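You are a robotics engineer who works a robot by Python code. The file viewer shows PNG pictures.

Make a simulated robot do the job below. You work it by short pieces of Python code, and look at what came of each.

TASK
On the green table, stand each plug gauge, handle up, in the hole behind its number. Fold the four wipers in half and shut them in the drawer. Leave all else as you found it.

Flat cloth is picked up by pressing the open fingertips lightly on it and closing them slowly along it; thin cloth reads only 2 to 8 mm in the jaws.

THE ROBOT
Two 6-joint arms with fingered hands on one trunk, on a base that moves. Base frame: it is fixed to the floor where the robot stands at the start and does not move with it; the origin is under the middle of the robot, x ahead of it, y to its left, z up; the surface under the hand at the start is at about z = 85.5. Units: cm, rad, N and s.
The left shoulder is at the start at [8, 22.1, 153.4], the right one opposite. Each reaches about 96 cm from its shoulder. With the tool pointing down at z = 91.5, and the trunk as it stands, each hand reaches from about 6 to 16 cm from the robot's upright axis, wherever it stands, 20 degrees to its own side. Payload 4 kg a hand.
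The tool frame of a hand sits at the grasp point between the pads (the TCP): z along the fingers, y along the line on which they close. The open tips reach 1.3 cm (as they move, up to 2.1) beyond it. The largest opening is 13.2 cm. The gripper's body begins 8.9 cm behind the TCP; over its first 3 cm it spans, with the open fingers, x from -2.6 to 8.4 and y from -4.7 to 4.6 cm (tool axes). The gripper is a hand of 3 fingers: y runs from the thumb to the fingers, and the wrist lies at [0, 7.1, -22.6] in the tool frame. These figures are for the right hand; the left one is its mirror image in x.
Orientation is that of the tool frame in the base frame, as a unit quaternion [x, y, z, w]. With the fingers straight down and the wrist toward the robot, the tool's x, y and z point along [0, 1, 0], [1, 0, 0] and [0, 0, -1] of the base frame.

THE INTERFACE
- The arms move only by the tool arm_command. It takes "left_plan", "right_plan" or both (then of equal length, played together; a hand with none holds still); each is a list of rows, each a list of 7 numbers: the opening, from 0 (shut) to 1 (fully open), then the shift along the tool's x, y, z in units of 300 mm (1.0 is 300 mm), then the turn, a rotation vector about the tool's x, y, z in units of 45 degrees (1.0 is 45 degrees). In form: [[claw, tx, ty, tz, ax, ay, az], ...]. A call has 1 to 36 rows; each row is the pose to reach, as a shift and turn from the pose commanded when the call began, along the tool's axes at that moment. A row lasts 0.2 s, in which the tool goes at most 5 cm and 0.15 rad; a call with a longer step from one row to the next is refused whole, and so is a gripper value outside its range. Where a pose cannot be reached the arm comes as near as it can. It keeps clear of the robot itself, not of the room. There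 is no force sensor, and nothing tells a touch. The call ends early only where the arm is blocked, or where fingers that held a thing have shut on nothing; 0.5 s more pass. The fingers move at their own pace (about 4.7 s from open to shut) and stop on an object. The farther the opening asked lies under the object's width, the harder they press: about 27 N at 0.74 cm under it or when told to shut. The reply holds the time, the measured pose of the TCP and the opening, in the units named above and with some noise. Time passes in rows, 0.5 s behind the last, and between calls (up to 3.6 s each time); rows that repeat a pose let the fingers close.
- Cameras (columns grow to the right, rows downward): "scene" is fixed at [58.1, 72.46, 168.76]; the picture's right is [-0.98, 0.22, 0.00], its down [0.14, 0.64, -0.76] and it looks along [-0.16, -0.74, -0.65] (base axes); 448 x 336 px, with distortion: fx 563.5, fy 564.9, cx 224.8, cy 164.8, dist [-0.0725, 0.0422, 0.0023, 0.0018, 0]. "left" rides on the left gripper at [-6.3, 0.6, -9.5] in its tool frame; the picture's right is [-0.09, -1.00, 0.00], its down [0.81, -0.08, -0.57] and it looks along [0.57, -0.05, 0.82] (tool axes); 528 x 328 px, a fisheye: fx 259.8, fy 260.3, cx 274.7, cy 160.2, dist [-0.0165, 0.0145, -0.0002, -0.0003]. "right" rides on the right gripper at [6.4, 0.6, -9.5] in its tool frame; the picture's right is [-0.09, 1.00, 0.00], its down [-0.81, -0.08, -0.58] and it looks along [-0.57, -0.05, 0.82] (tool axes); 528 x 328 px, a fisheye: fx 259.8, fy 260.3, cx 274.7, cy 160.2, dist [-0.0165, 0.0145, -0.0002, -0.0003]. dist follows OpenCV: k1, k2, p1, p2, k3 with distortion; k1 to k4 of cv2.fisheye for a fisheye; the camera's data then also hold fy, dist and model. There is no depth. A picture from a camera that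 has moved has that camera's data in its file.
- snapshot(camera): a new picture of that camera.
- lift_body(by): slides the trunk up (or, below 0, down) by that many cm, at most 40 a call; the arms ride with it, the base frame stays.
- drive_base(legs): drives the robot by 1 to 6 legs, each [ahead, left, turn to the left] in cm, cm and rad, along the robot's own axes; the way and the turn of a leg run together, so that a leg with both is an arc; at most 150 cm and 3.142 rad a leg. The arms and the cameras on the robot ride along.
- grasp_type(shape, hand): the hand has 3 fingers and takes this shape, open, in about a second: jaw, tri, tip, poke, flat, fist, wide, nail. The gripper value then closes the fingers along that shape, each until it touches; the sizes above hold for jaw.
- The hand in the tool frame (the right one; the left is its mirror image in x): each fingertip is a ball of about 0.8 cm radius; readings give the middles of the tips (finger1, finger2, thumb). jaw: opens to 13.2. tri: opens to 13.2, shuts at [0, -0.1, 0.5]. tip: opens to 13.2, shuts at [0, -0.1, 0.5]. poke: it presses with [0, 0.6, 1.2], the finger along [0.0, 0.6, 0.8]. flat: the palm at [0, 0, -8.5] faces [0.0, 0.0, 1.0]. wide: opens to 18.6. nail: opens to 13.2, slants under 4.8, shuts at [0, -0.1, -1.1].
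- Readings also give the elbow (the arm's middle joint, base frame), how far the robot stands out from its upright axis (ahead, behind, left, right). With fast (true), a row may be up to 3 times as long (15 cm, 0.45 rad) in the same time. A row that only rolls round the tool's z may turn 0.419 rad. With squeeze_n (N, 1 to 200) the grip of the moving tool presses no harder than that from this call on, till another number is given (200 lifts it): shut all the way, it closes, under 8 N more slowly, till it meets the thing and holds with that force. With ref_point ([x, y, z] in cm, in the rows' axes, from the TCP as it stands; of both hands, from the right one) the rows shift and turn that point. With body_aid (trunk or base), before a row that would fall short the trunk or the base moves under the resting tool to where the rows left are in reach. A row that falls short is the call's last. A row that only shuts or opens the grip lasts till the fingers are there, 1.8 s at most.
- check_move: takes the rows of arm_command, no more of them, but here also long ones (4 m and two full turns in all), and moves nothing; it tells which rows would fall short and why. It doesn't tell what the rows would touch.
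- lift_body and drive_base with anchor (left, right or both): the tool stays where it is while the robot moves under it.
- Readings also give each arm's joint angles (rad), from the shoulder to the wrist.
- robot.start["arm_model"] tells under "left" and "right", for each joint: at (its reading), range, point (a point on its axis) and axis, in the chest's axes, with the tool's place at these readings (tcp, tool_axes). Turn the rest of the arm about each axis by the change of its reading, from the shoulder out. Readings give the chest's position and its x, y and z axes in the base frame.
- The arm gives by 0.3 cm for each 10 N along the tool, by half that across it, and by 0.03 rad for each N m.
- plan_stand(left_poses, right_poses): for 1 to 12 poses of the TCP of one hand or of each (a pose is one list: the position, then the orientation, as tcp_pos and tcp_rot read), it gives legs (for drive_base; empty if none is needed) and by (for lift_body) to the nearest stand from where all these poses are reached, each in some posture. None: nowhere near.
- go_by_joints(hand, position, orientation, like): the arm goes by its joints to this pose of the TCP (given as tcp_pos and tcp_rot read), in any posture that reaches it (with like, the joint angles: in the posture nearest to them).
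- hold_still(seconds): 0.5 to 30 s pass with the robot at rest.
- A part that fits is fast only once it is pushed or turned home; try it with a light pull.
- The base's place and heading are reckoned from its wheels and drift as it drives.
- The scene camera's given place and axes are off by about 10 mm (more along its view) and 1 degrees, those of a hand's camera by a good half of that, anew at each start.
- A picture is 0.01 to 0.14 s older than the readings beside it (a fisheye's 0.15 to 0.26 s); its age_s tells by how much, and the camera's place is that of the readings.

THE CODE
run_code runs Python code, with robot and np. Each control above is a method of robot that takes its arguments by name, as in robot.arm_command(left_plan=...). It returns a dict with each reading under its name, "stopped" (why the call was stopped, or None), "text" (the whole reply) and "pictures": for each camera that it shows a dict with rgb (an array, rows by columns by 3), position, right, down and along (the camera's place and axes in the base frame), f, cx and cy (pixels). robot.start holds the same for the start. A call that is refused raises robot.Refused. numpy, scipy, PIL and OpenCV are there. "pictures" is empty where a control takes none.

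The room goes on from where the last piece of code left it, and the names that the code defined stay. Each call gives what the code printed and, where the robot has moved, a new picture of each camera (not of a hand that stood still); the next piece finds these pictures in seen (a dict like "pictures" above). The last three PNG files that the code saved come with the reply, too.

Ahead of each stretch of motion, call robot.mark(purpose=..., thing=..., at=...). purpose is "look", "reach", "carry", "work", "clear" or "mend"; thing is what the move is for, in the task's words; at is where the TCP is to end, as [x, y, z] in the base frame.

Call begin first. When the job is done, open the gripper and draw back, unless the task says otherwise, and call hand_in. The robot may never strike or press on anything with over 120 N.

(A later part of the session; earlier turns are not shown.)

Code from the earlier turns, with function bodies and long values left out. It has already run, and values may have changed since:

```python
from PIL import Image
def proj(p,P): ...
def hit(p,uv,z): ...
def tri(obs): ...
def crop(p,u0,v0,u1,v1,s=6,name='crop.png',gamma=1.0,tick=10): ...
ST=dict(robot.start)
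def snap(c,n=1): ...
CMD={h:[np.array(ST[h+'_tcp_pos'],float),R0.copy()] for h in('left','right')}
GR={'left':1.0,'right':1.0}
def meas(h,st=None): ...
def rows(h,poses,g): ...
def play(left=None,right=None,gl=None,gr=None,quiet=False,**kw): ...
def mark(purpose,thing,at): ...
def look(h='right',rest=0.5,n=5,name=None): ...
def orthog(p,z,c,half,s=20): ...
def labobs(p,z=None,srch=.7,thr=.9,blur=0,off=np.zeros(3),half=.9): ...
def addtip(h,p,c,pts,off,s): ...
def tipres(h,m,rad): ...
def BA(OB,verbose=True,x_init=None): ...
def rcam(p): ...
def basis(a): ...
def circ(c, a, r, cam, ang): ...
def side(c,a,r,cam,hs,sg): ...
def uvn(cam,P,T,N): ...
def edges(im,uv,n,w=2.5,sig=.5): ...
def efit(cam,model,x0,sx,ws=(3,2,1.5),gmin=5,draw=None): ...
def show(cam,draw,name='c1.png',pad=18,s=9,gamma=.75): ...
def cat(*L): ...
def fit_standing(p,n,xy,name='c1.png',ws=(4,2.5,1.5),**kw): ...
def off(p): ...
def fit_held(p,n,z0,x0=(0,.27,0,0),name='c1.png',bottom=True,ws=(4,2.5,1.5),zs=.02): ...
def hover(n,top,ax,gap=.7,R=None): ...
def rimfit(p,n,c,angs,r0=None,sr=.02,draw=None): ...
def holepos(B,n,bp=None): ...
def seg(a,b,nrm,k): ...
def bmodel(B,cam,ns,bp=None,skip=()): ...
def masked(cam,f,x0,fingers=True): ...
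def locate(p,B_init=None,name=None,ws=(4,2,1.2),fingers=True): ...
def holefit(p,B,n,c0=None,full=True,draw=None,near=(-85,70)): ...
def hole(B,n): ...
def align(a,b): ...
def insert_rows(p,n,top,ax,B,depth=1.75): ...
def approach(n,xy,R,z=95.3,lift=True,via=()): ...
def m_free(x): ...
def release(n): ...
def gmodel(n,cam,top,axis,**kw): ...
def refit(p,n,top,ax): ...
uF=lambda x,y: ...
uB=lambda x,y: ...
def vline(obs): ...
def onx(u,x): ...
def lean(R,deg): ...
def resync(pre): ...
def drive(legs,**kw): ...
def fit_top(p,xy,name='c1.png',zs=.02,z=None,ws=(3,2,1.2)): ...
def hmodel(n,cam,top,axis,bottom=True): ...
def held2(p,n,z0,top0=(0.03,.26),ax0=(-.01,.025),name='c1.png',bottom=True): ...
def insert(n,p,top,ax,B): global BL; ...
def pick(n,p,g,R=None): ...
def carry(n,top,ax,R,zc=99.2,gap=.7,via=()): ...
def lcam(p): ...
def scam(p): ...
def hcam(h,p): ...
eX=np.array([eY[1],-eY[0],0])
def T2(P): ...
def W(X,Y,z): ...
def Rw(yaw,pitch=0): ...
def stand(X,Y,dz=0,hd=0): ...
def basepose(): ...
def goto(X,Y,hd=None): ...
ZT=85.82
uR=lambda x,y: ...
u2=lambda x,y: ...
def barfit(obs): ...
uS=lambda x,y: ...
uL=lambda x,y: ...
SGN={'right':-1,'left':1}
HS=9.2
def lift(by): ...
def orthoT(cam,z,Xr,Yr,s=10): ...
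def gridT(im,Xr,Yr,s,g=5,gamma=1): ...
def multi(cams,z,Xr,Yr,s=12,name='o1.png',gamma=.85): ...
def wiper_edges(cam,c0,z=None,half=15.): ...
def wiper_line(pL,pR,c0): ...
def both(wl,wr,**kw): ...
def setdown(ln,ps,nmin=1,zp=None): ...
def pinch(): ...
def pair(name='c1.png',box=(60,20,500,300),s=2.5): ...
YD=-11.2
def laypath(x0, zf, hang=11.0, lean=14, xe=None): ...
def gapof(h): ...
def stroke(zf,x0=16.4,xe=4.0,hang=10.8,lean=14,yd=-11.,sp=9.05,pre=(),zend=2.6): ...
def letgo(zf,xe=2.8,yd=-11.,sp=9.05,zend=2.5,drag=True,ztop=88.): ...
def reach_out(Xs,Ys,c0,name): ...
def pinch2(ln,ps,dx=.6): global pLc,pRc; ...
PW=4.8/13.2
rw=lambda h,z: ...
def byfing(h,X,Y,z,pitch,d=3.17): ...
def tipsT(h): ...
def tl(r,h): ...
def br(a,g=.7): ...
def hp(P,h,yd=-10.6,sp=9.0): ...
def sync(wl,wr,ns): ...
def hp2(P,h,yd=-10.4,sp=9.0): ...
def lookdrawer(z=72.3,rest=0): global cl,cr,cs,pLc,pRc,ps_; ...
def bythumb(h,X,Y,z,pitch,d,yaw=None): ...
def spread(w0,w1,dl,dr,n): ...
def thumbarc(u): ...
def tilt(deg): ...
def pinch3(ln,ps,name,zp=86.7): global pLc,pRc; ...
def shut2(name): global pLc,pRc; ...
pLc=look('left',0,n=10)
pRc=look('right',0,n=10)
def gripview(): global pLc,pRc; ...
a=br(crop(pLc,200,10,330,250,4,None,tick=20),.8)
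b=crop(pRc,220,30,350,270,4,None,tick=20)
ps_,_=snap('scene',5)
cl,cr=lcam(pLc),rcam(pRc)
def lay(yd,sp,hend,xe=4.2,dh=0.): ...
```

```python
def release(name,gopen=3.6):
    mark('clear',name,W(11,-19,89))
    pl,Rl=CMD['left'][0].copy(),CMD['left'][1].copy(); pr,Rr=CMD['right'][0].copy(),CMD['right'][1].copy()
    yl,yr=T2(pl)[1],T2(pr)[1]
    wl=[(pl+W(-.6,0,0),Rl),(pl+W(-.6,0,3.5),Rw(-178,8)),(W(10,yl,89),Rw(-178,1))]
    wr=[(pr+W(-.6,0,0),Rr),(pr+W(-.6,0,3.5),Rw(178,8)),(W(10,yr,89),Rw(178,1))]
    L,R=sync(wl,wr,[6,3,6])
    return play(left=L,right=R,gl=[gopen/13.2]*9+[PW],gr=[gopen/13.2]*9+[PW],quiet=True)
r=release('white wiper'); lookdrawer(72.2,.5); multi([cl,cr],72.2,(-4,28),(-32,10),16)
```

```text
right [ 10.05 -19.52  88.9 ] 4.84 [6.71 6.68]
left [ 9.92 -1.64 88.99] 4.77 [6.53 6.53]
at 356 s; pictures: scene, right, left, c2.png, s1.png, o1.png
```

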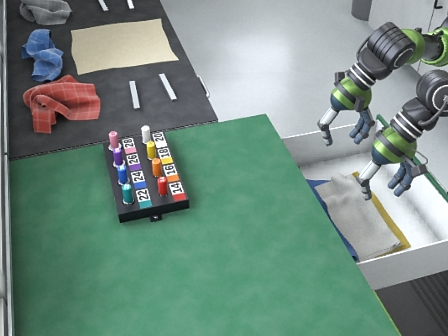

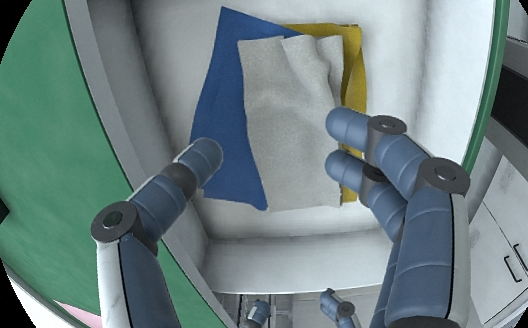

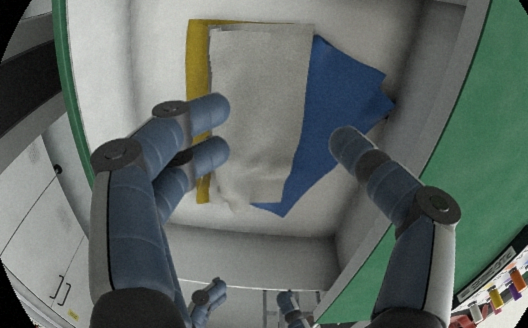

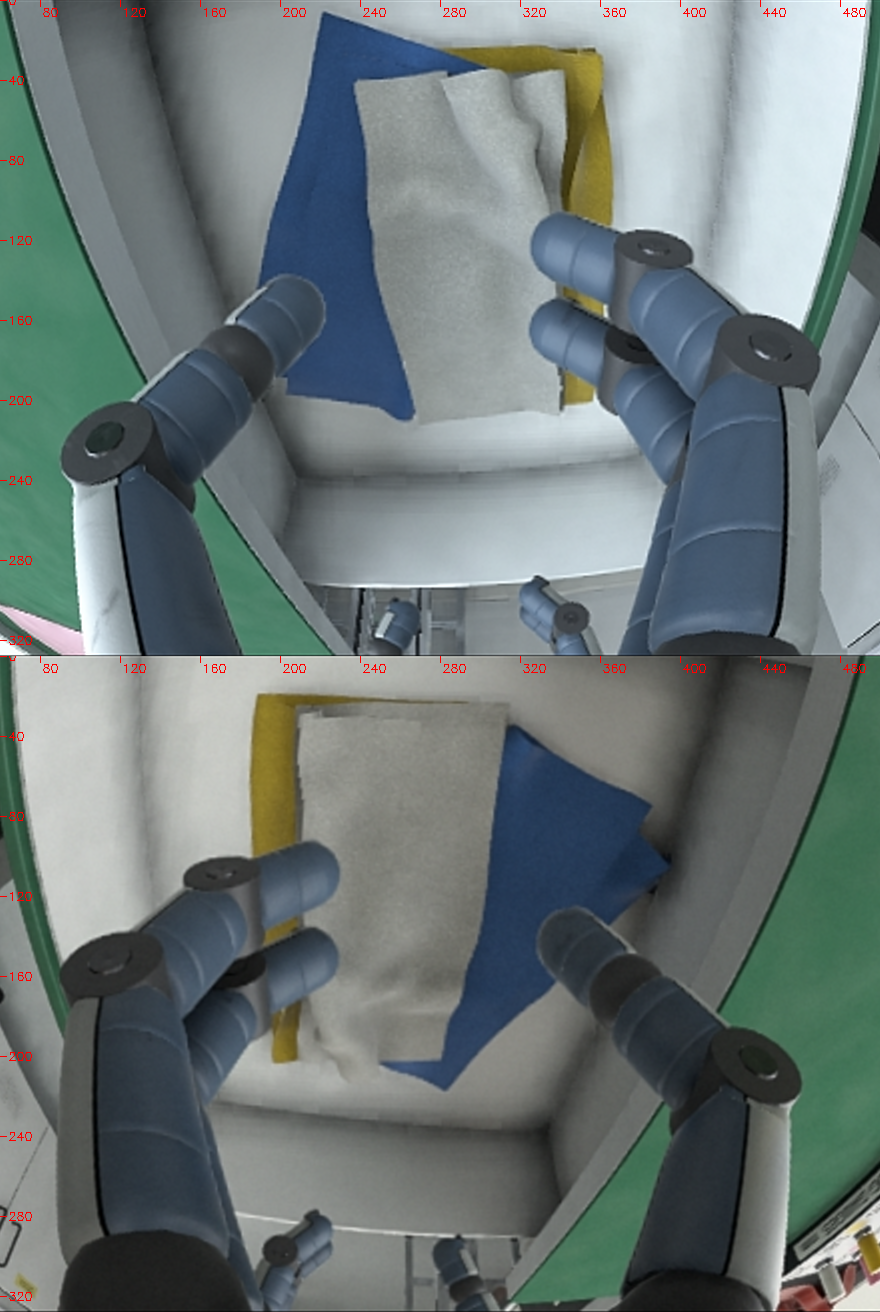

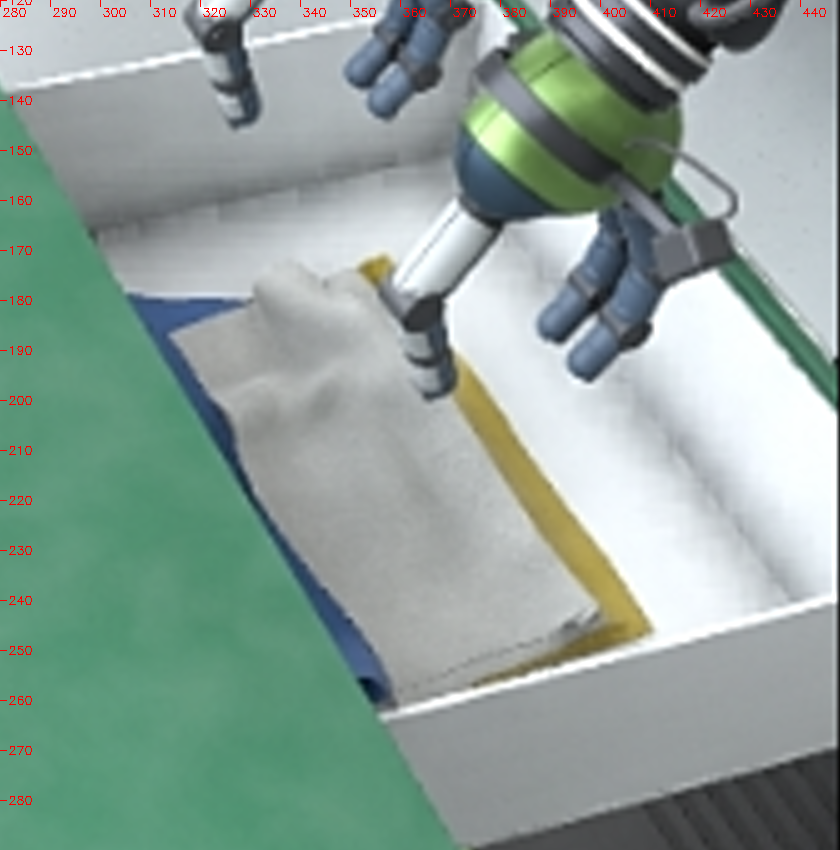

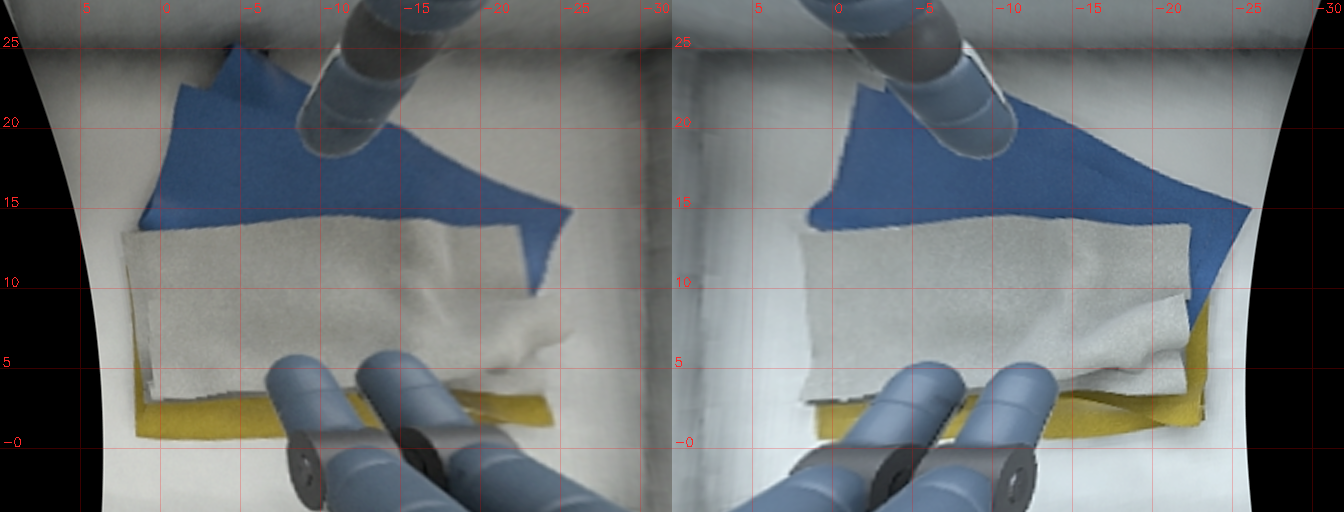

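```python
def reach_out2(Xs,Ys,c0,name,ahead=60):
    """rise and extend part of the way, drive, then finish the reach at height 97"""
    p,_=basepose(); b=T2(np.r_[p,0]); mark('reach',name,W(c0[0],c0[1]-HS,87))
    tg={h:W(c0[0]-Xs+b[0],c0[1]-Ys+b[1]+SGN[h]*HS,97.) for h in SGN}
    return tg
print({h:T2(v) for h,v in reach_out2(-12,36.3,(62.5,35.9),'pink wiper').items()})
ps=reach_out(-12,36.3,(62.5,35.9),'pink wiper')
if ps:
    ln=wiper_line(ps['left'],ps['right'],(63.,35.6))
    for h in SGN: print(h,T2(meas(h)[0]),off(ps[h]).round(2))
```

```text
{'right': array([ 42.31, -19.04,  97.  ]), 'left': array([42.31, -0.64, 97.  ])}
leg [19.94 45.72] -0.136673094755559
left [57.33 51.05 96.98] dcmd [-0.08 -0.05  0.05] rot [-0.31 -0.18  1.1 ] w 4.77 q [-0.232, 0.688, 0.0, 1.196, -0.194, -1.206, -2.852]
right [59.29 32.78 96.92] dcmd [ 0.04 -0.02 -0.1 ] rot [ 0.01 -0.32  0.88] w 4.84 q [-0.206, 0.677, 0.0, 1.211, -0.155, -1.197, -2.908]
t 361.5 chest [-15.28, 35.26, 139.51] base [-15.94, 34.44, 0.101] out [82.0, 29.0, 31.0, 30.0]
{'far': [60, 56], 'near': [26, 32], 'left': [83, 83], 'right': [81, 83]}
right near 50.4 far 75.15 -> [62.78 26.7 ]
left near 50.85 far 75.65 -> [63.25 45.1 ]
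sides 48.65 23.15
right [62.11 26.78 96.88] [ 0.06 -0.28 -0.14]
left [61.9  45.15 97.  ] [-0.05 -0.31  0.07]
at 362 s; pictures: scene, right, left, o1.png
```

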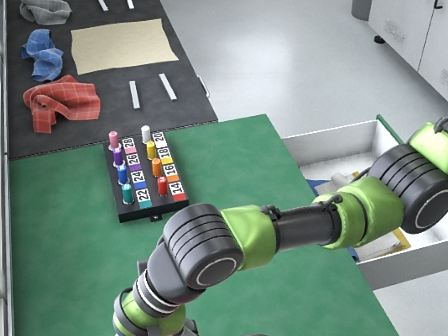

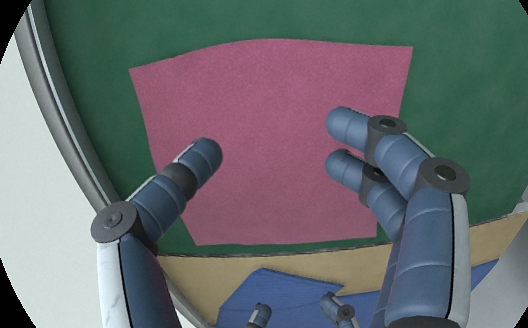

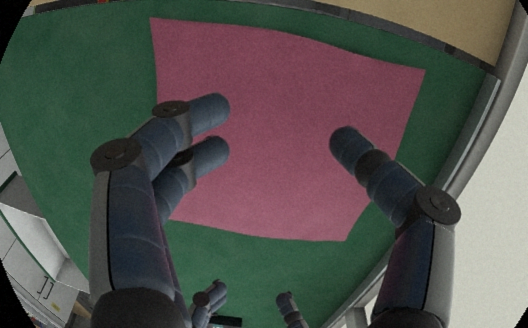

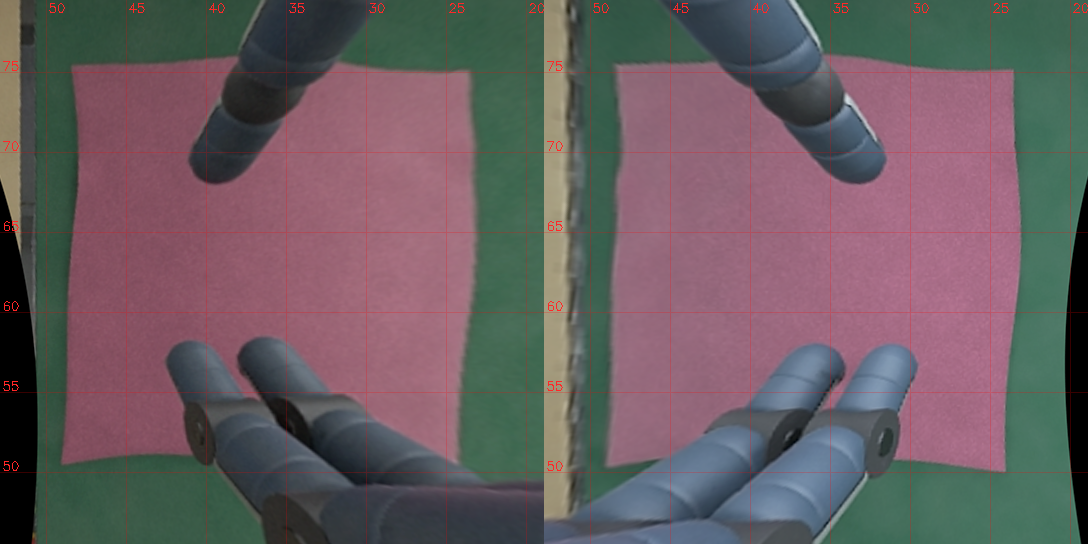

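```python
ln={'right':np.array([62.6,26.9]),'left':np.array([62.95,45.25])}
mark('reach','pink wiper',W(*ln['right'],87))
tg={h:W(*ln[h],86.6) for h in SGN}
ck=robot.check_move(left_plan=rows('left',[(tg['left'],Rw(-178))],PW),right_plan=rows('right',[(tg['right'],Rw(178))],PW))['text']; print(ck)
if 'short' not in ck:
    setdown(ln,ps,zp=86.7)
    gv={h:(meas(h)[0]-CMD[h][0]-off(ps[h]))[2] for h in SGN}
    print({h:np.degrees(np.arcsin(meas(h)[1][:,2]@eX)).round(2) for h in SGN},{h:tipsT(h)[:,2] for h in SGN})
    if .24<min(gv.values()) and max(gv.values())<.45:
        mark('work','pink wiper',CMD['right'][0])
        g=np.array([4.4,4.4,4.0,4.0,3.6])/13.2
        r=play(left=[tuple(CMD['left'])]*5,right=[tuple(CMD['right'])]*5,gl=g,gr=g,quiet=True)
        gripview(); multi([lcam(pLc),rcam(pRc)],ZT,(47,79),(19,53),18)
```

```text
every row is in reach
left fingertips at the last pose, as now bent (base frame): [[55.0, 51.4, 86.1], [55.4, 49.1, 86.2], [61.6, 51.2, 86.3]]
right fingertips at the last pose, as now bent (base frame): [[56.7, 31.1, 86.0], [56.6, 33.4, 86.0], [63.2, 32.7, 86.2]]
right z 87.06 give [0.06 0.06 0.36] w 4.9 [[1.21, 3.22, 0.51], [-1.21, 3.19, 0.51], [0.01, -3.38, 0.36]]
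left z 87.04 give [ 0.02 -0.01  0.34] w 4.81 [[-1.22, 3.19, 0.47], [1.14, 3.17, 0.52], [0.01, -3.26, 0.36]]
{'right': np.float64(0.33), 'left': np.float64(0.16)} {'right': array([86.53, 86.53, 86.72]), 'left': array([86.56, 86.51, 86.69])}
STOPPED stopped in row 2 (right hand): the held thing left the tool; the commanded pose is now the measured one
t: 365.7
left_tcp_pos: [58.54, 50.98, 87.02]
left_tcp_rot: [0.759, -0.651, -0.001, 0.002]
left_width: 4.41
left_shape: jaw
left_fingertips: [[-1.21, 2.97, 0.52], [1.12, 3.04, 0.47], [-0.01, -3.05, 0.45]]
left_joint angles: [-0.225, 0.723, 0.0, 0.841, -0.225, -0.895, -2.786]
left_elbow: [17.3, 54.1, 113.9]
right_tcp_pos: [60.08, 32.72, 87.1]
right_tcp_rot: [0.734, -0.679, 0.0, -0.003]
right_width: 4.61
right_shape: jaw
right_fingertips: [[1.21, 3.22, 0.51], [-1.27, 3.3, 0.52], [0.03, -3.06, 0.39]]
right_joint angles: [-0.206, 0.689, 0.0, 0.901, -0.183, -0.904, -2.85]
right_elbow: [19.9, 21.7, 113.0]
left joints allow a turn about the tool's z of: [0.0, -0.698]
right joints allow a turn about the tool's z of: [0.873, 0.0]
trunk travel left (down, up): [-64.8, 19.2]
robot x, y, heading: [-15.97, 34.65, 0.1]
stands out: [83.0, 29.0, 31.0, 31.0]
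chest position: [-15.37, 34.81, 139.5]
chest axes: [[0.9949, 0.1006, -0.0037], [-0.1006, 0.9949, 0.0], [0.0036, 0.0004, 1.0]]
stopped in row 2 (right hand): the held thing left the tool; the commanded pose is now the measured one
right [62.9  26.91 87.1 ] w 4.61 [[1.21, 3.22, 0.51], [-1.27, 3.3, 0.52], [0.03, -3.06, 0.39]] [6.39 6.49]
left [63.09 45.23 87.02] w 4.41 [[-1.21, 2.97, 0.52], [1.12, 3.04, 0.47], [-0.01, -3.05, 0.45]] [6.14 6.19]
at 366 s; pictures: scene, right, left, c1.png, c2.png, o1.png
```

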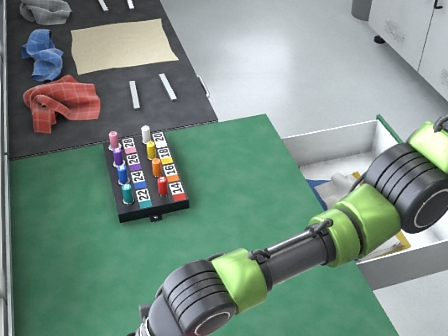

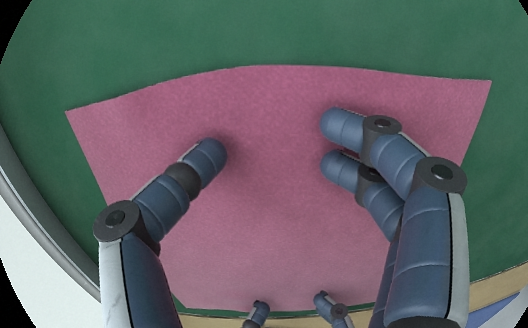

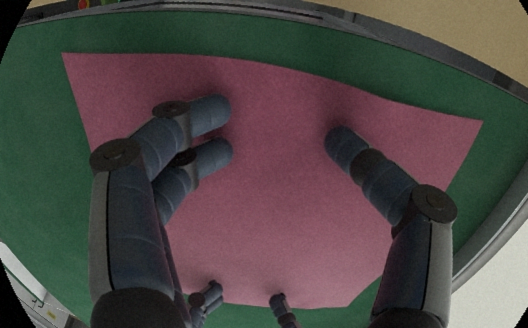

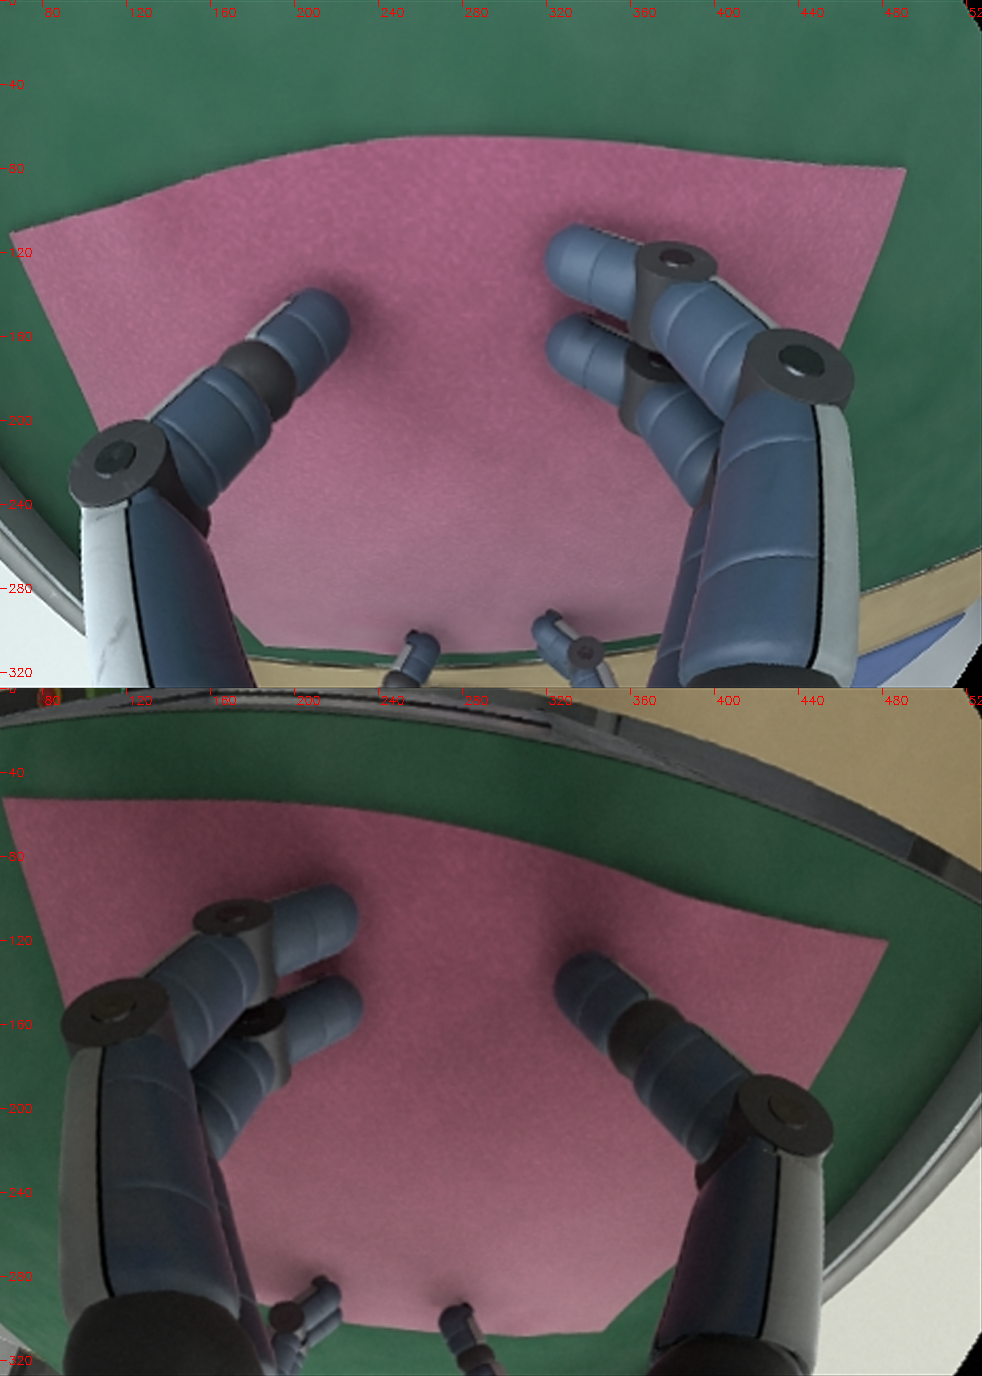

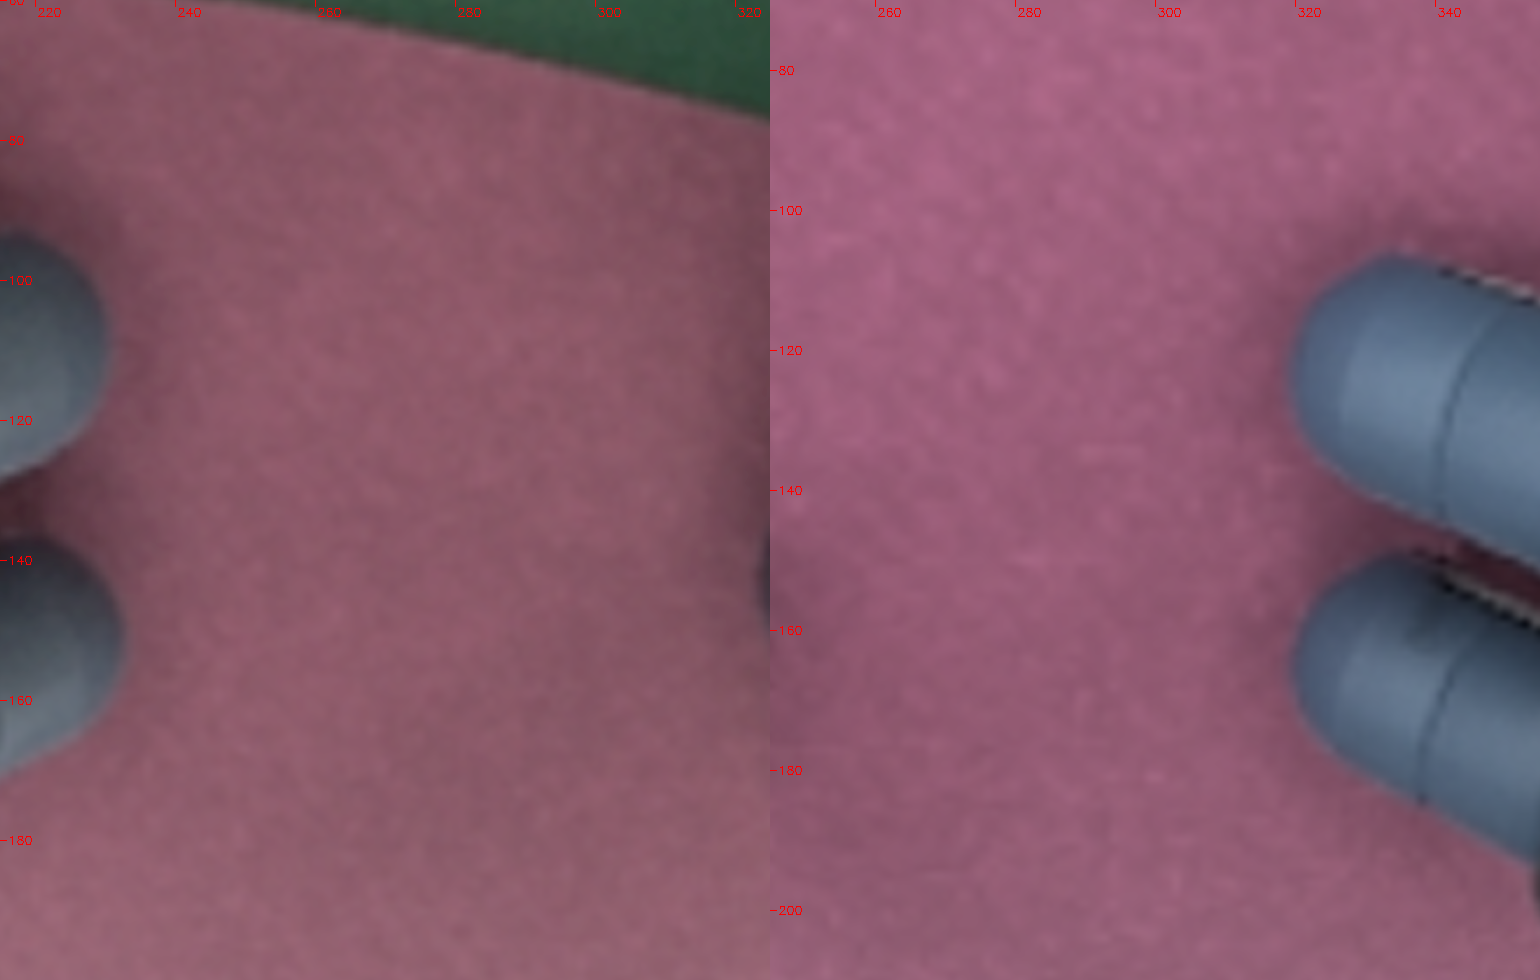

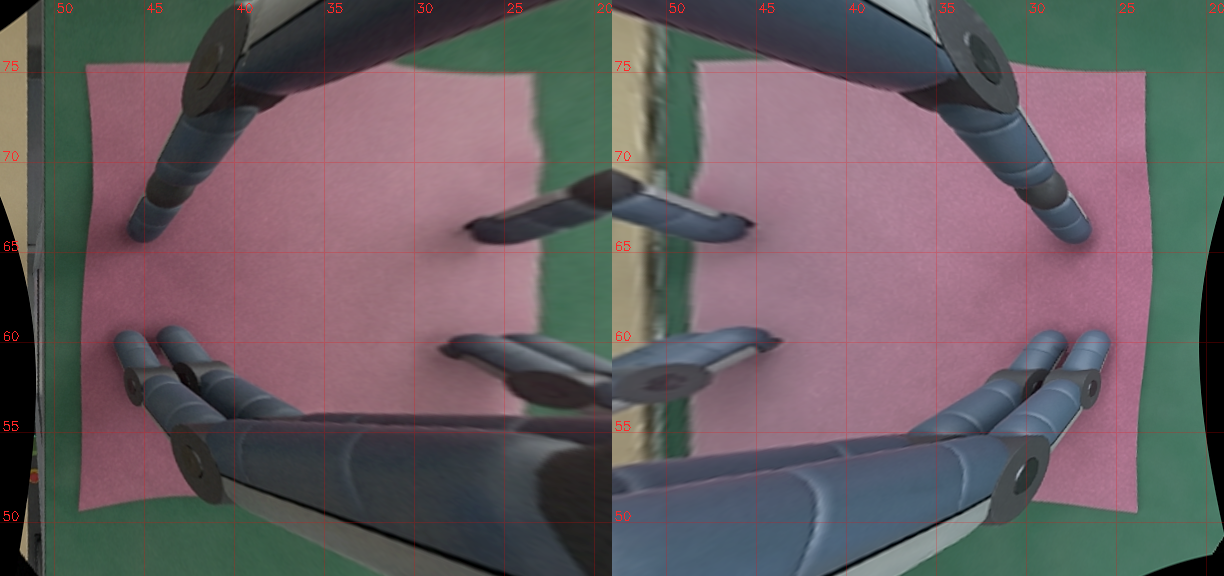

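```python
for h in SGN: CMD[h]=[meas(h)[0].copy(),meas(h)[1].copy()]
GR['right']=4.6/13.2; GR['left']=4.4/13.2
print({h:np.degrees(np.arcsin(meas(h)[1][:,2]@eX)).round(2) for h in SGN})
dz={'right':-.24,'left':-.35}
def lev(h):
    R=CMD[h][1]; p=np.degrees(np.arcsin(R[:,2]@eX)); return tilt(p+.15)@R
P={h:[(CMD[h][0]+[0,0,dz[h]],lev(h))] for h in SGN}
r=play(left=P['left'],right=P['right'],quiet=True)
print({h:((meas(h)[0]-CMD[h][0]).round(2),ST[h+'_width'],tipsT(h)[:,2]) for h in SGN})
if not r['stopped']: shut2('pink wiper')
```

```text
{'right': np.float64(0.26), 'left': np.float64(-0.24)}
{'right': (array([-0.1 , -0.01,  0.19]), 4.73, array([86.53, 86.52, 86.64])), 'left': (array([-0.06, -0.01,  0.35]), 4.39, array([86.48, 86.56, 86.67]))}
right [62.81 26.93 87.05] w 0.02 [[1.18, 1.4, 0.52], [-1.15, 1.45, 0.5], [-0.02, 0.54, 0.08]] [1.54 1.51]
left [62.93 45.2  86.83] w 0.97 [[-1.23, 2.0, 0.3], [1.15, 1.79, 0.29], [-0.01, 0.66, -0.08]] [1.85 1.66]
at 370 s; pictures: scene, right, left, c1.png, o1.png
```

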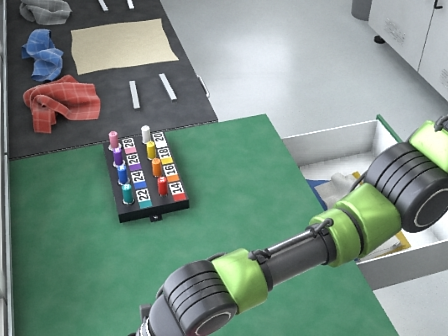

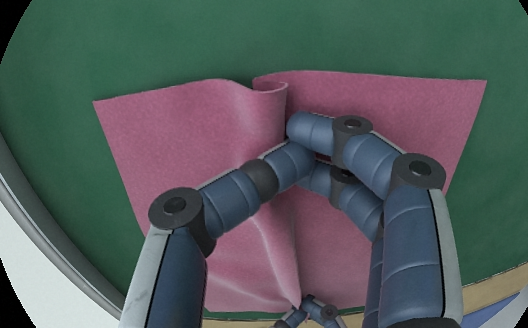

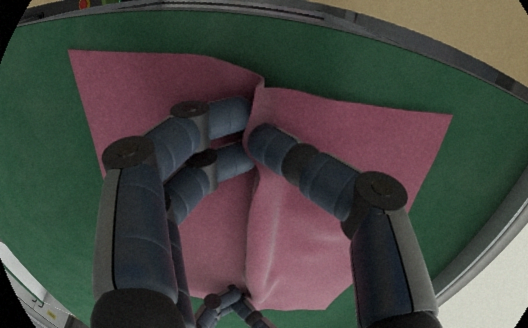

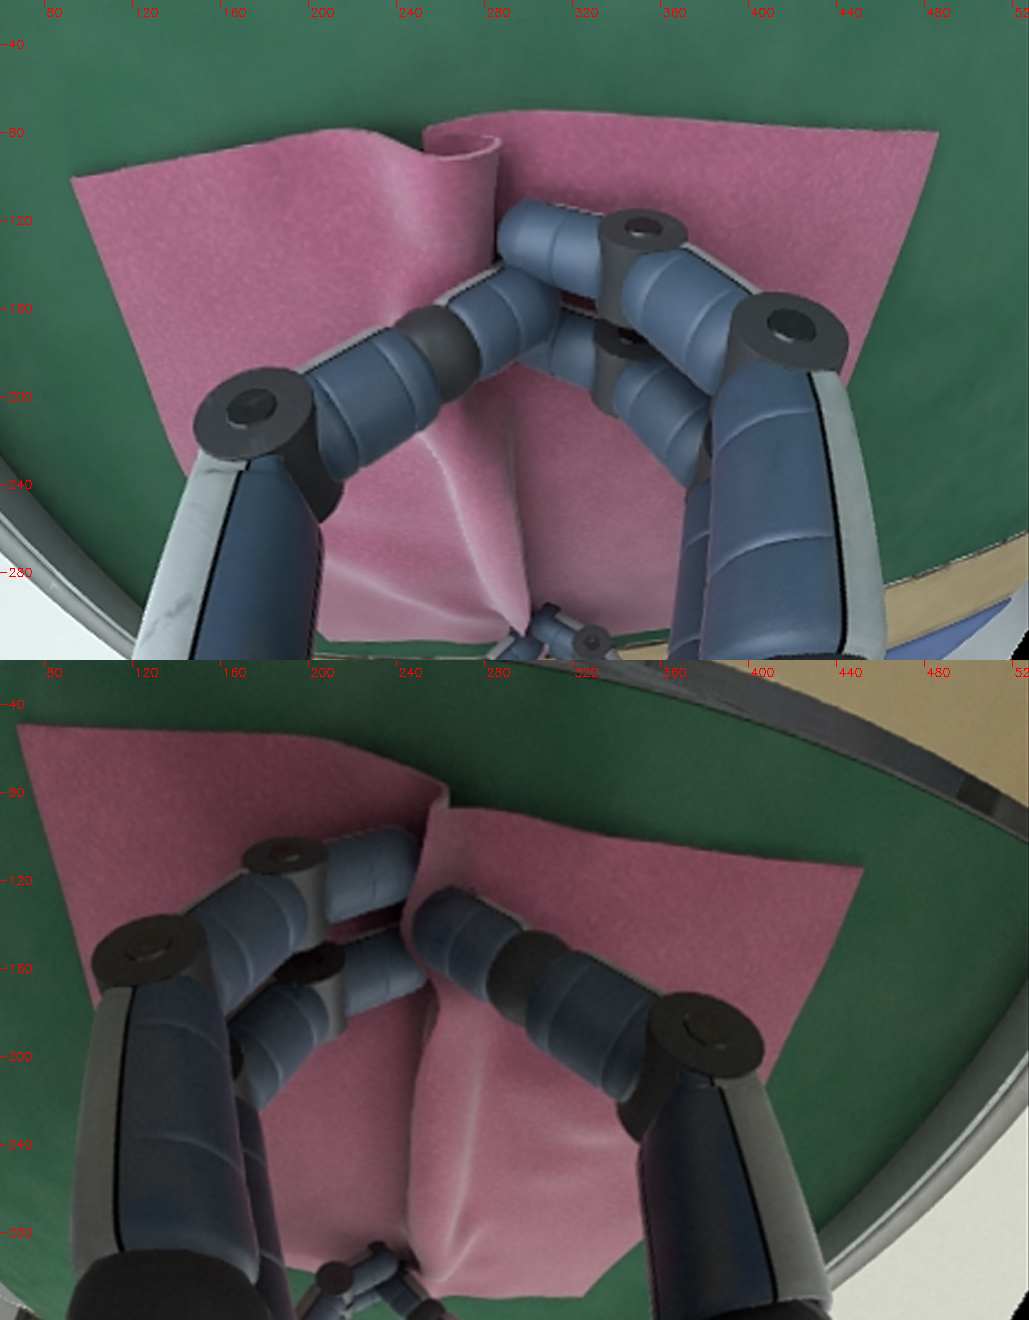

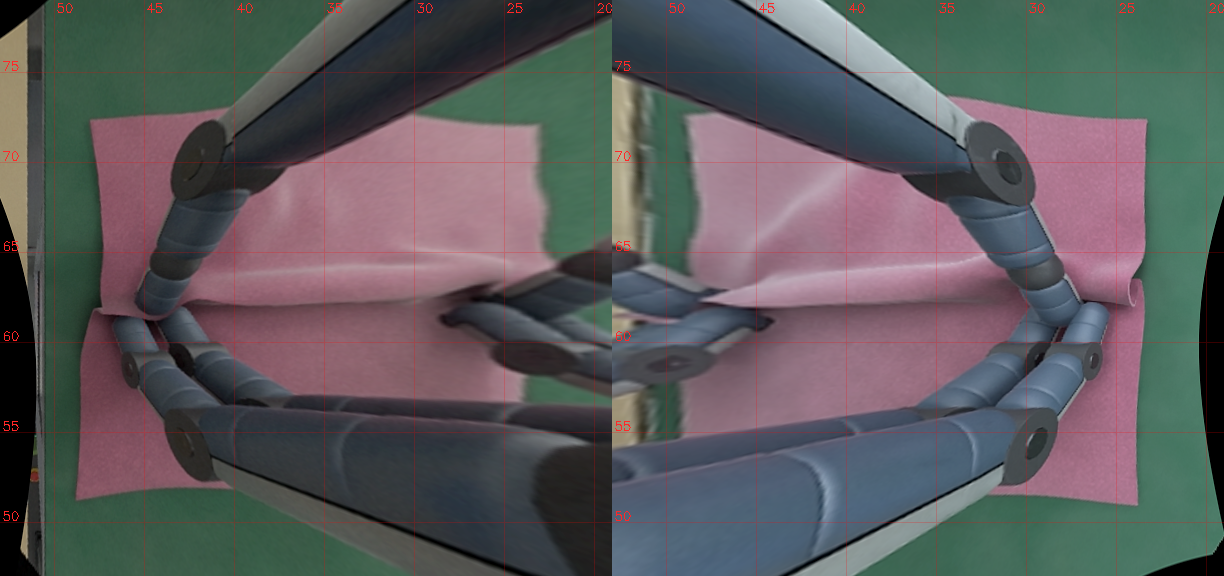

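```python
mark('mend','pink wiper',CMD['right'][0])
pl,Rl=CMD['left'][0].copy(),CMD['left'][1].copy(); pr,Rr=CMD['right'][0].copy(),CMD['right'][1].copy()
u=np.array([0,0,.05,.15,.3,.48,.66,.82,.94,1.])
L=[(pl+W(.5,-.3,3.3)*k,Rl) for k in u]; R=[(pr,Rr)]*len(u)
r=play(left=L,right=R,gl=0,gr=PW,quiet=True)
if r['stopped']:
    for h in SGN: CMD[h]=[meas(h)[0].copy(),meas(h)[1].copy()]
gripview(); multi([lcam(pLc),rcam(pRc)],ZT,(47,79),(19,53),18); print(tipsT('right'),meas('right')[0]-CMD['right'][0])
```

```text
right [62.83 26.94 87.02] w 2.09 [[1.17, 1.28, 0.52], [-1.25, 1.27, 0.49], [0.0, -2.26, 0.46]] [3.73 3.74]
left [63.45 44.92 89.96] w 0.59 [[-1.25, 1.85, 0.42], [1.15, 1.77, 0.46], [0.02, 0.73, -0.11]] [1.77 1.64]
[[61.54 25.79 86.49]
 [61.58 28.21 86.53]
 [65.09 26.91 86.57]] [-0.07  0.03  0.16]
at 373 s; pictures: scene, right, left, c1.png, c2.png, o1.png
```

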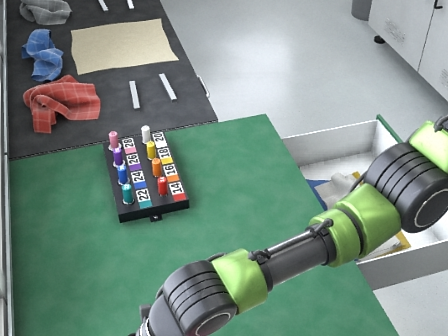

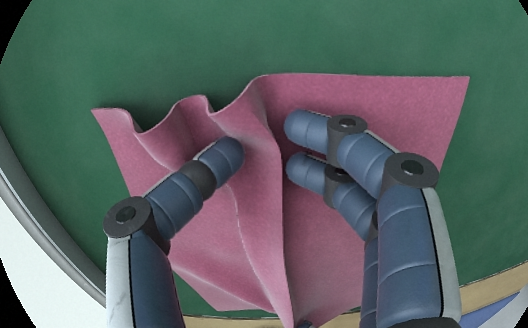

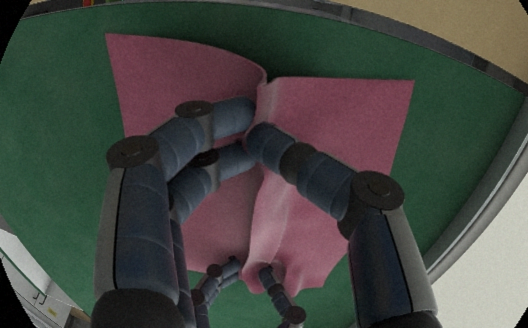

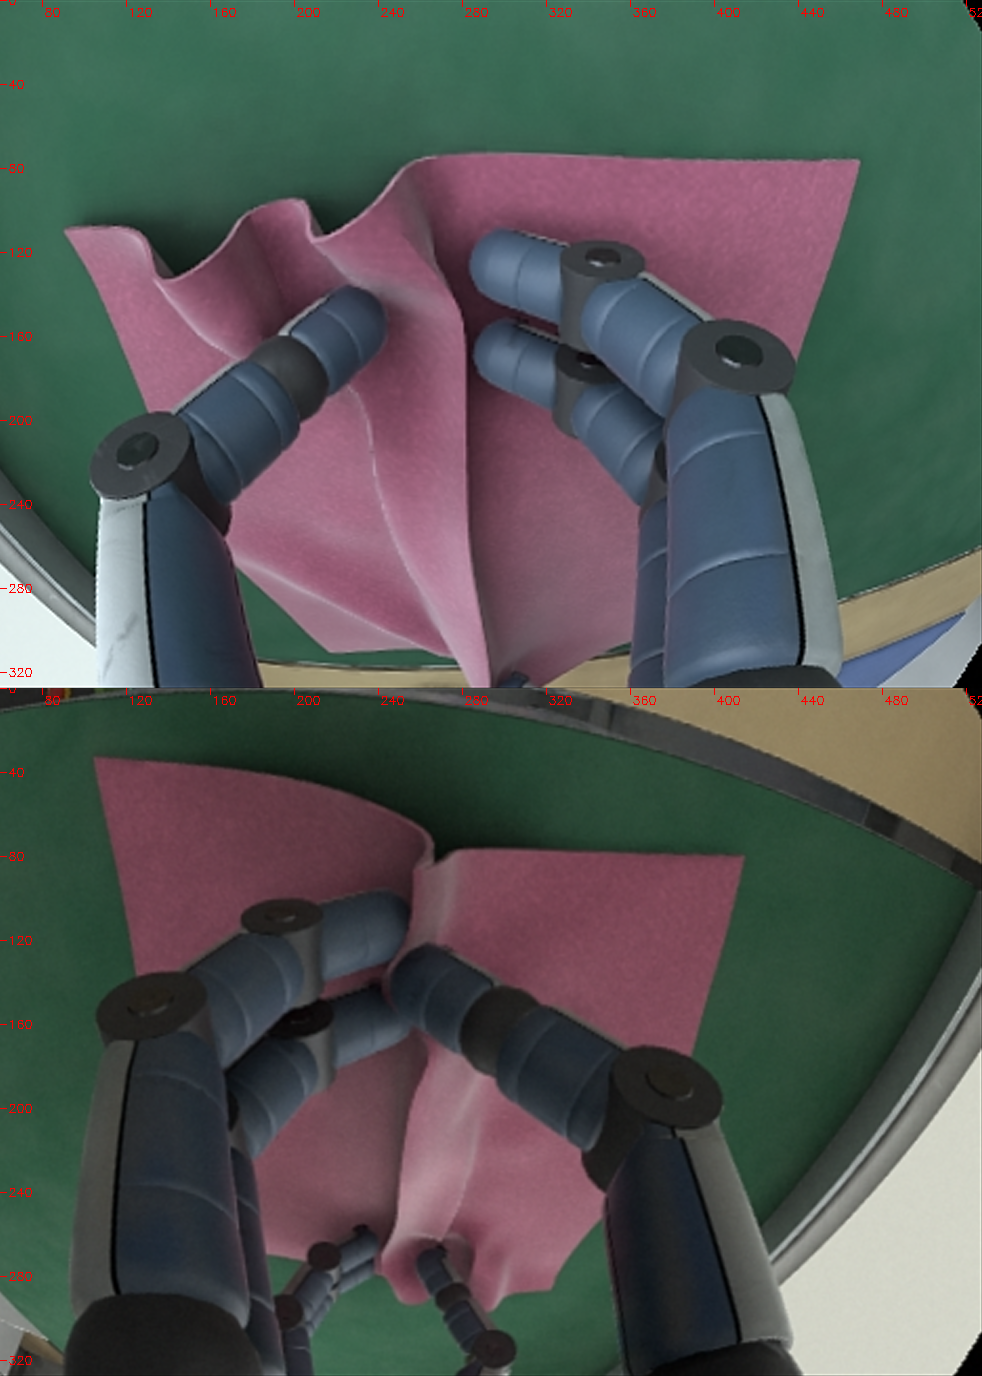

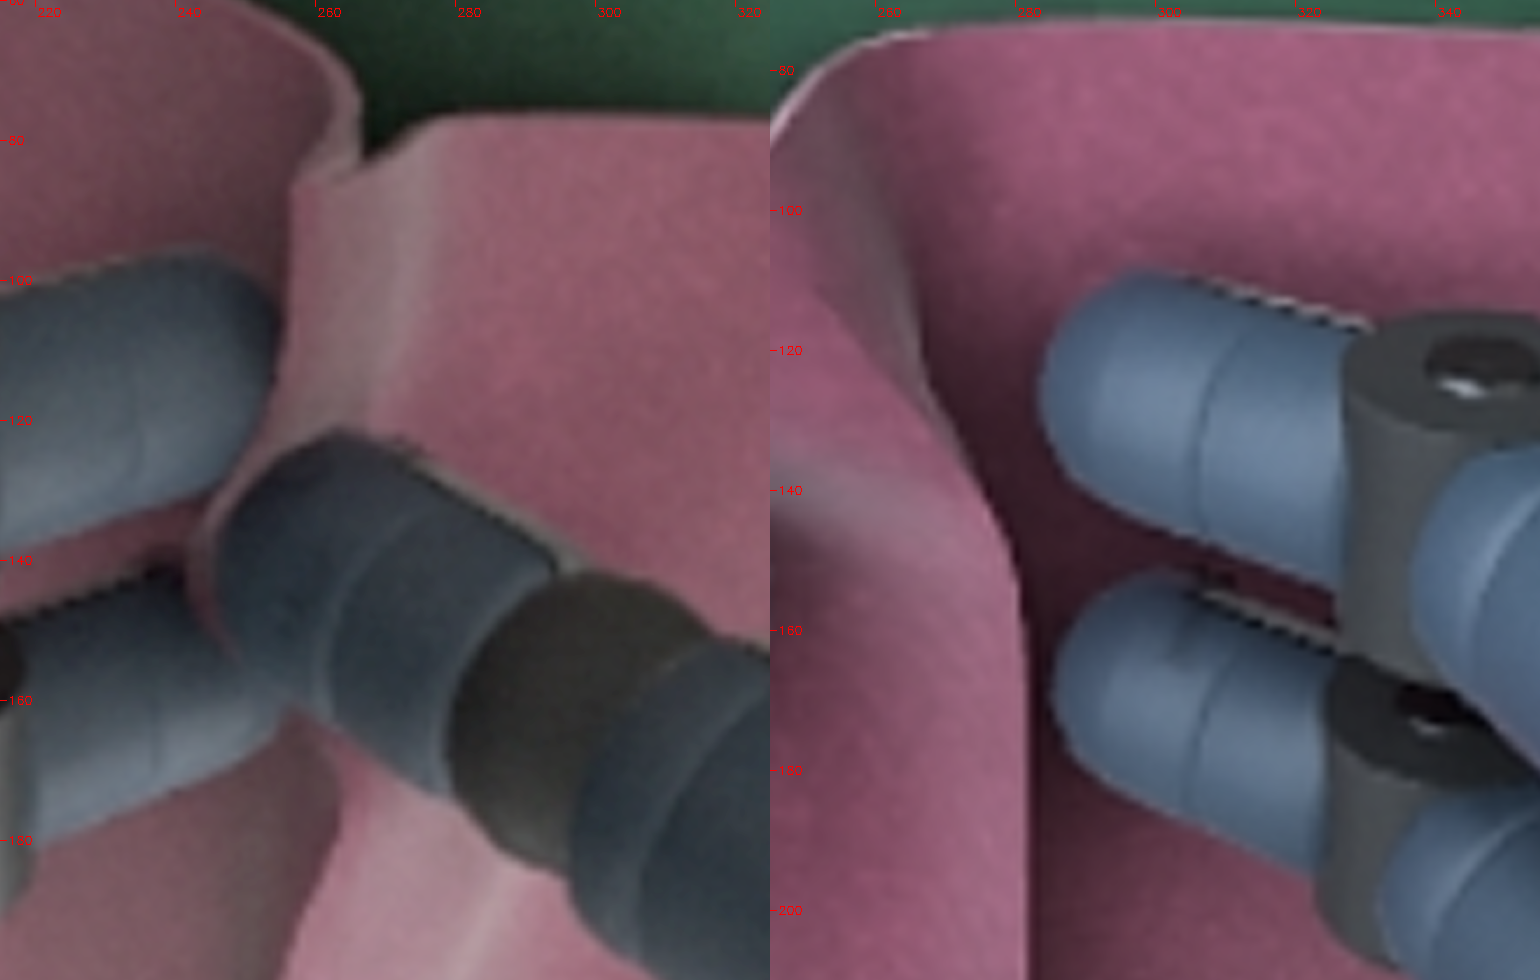

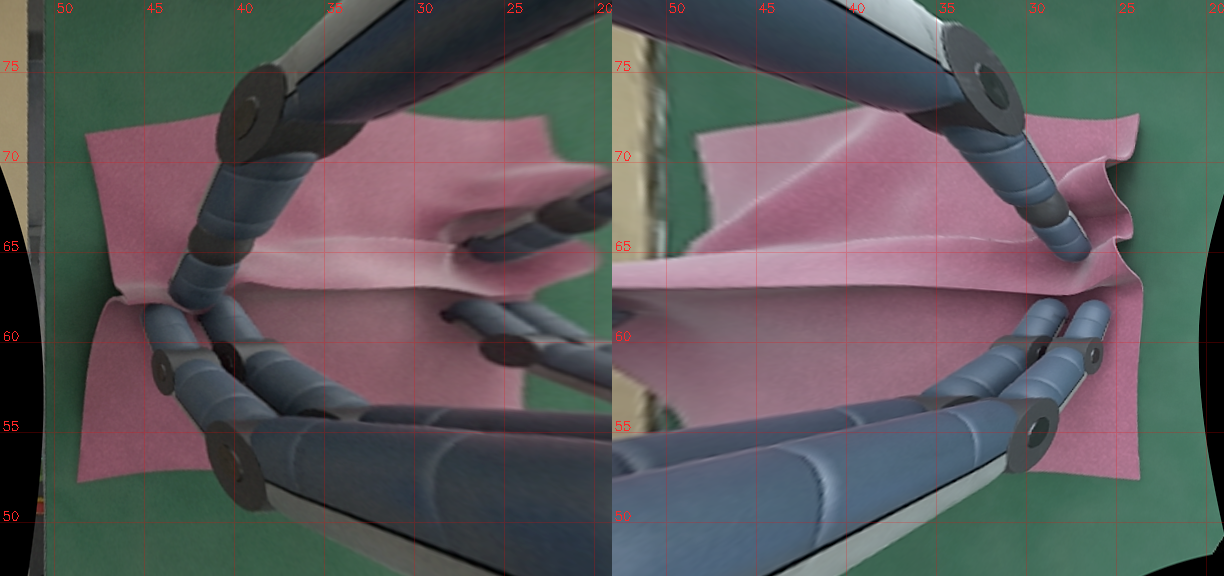

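```python
r=robot.snapshot(camera='right'); print(r['text'][:900])
pLc=look('left',0,n=10); pRc=look('right',0,n=10); cl,cr=lcam(pLc),rcam(pRc)
b=crop(pRc,80,60,340,260,5,None,tick=20); Image.fromarray(b).save('c1.png')
a=br(crop(pLc,180,220,350,320,8,None,tick=20),.75); Image.fromarray(a).save('c2.png')
```

```text
taken
at 373 s; pictures: c1.png, c2.png
```

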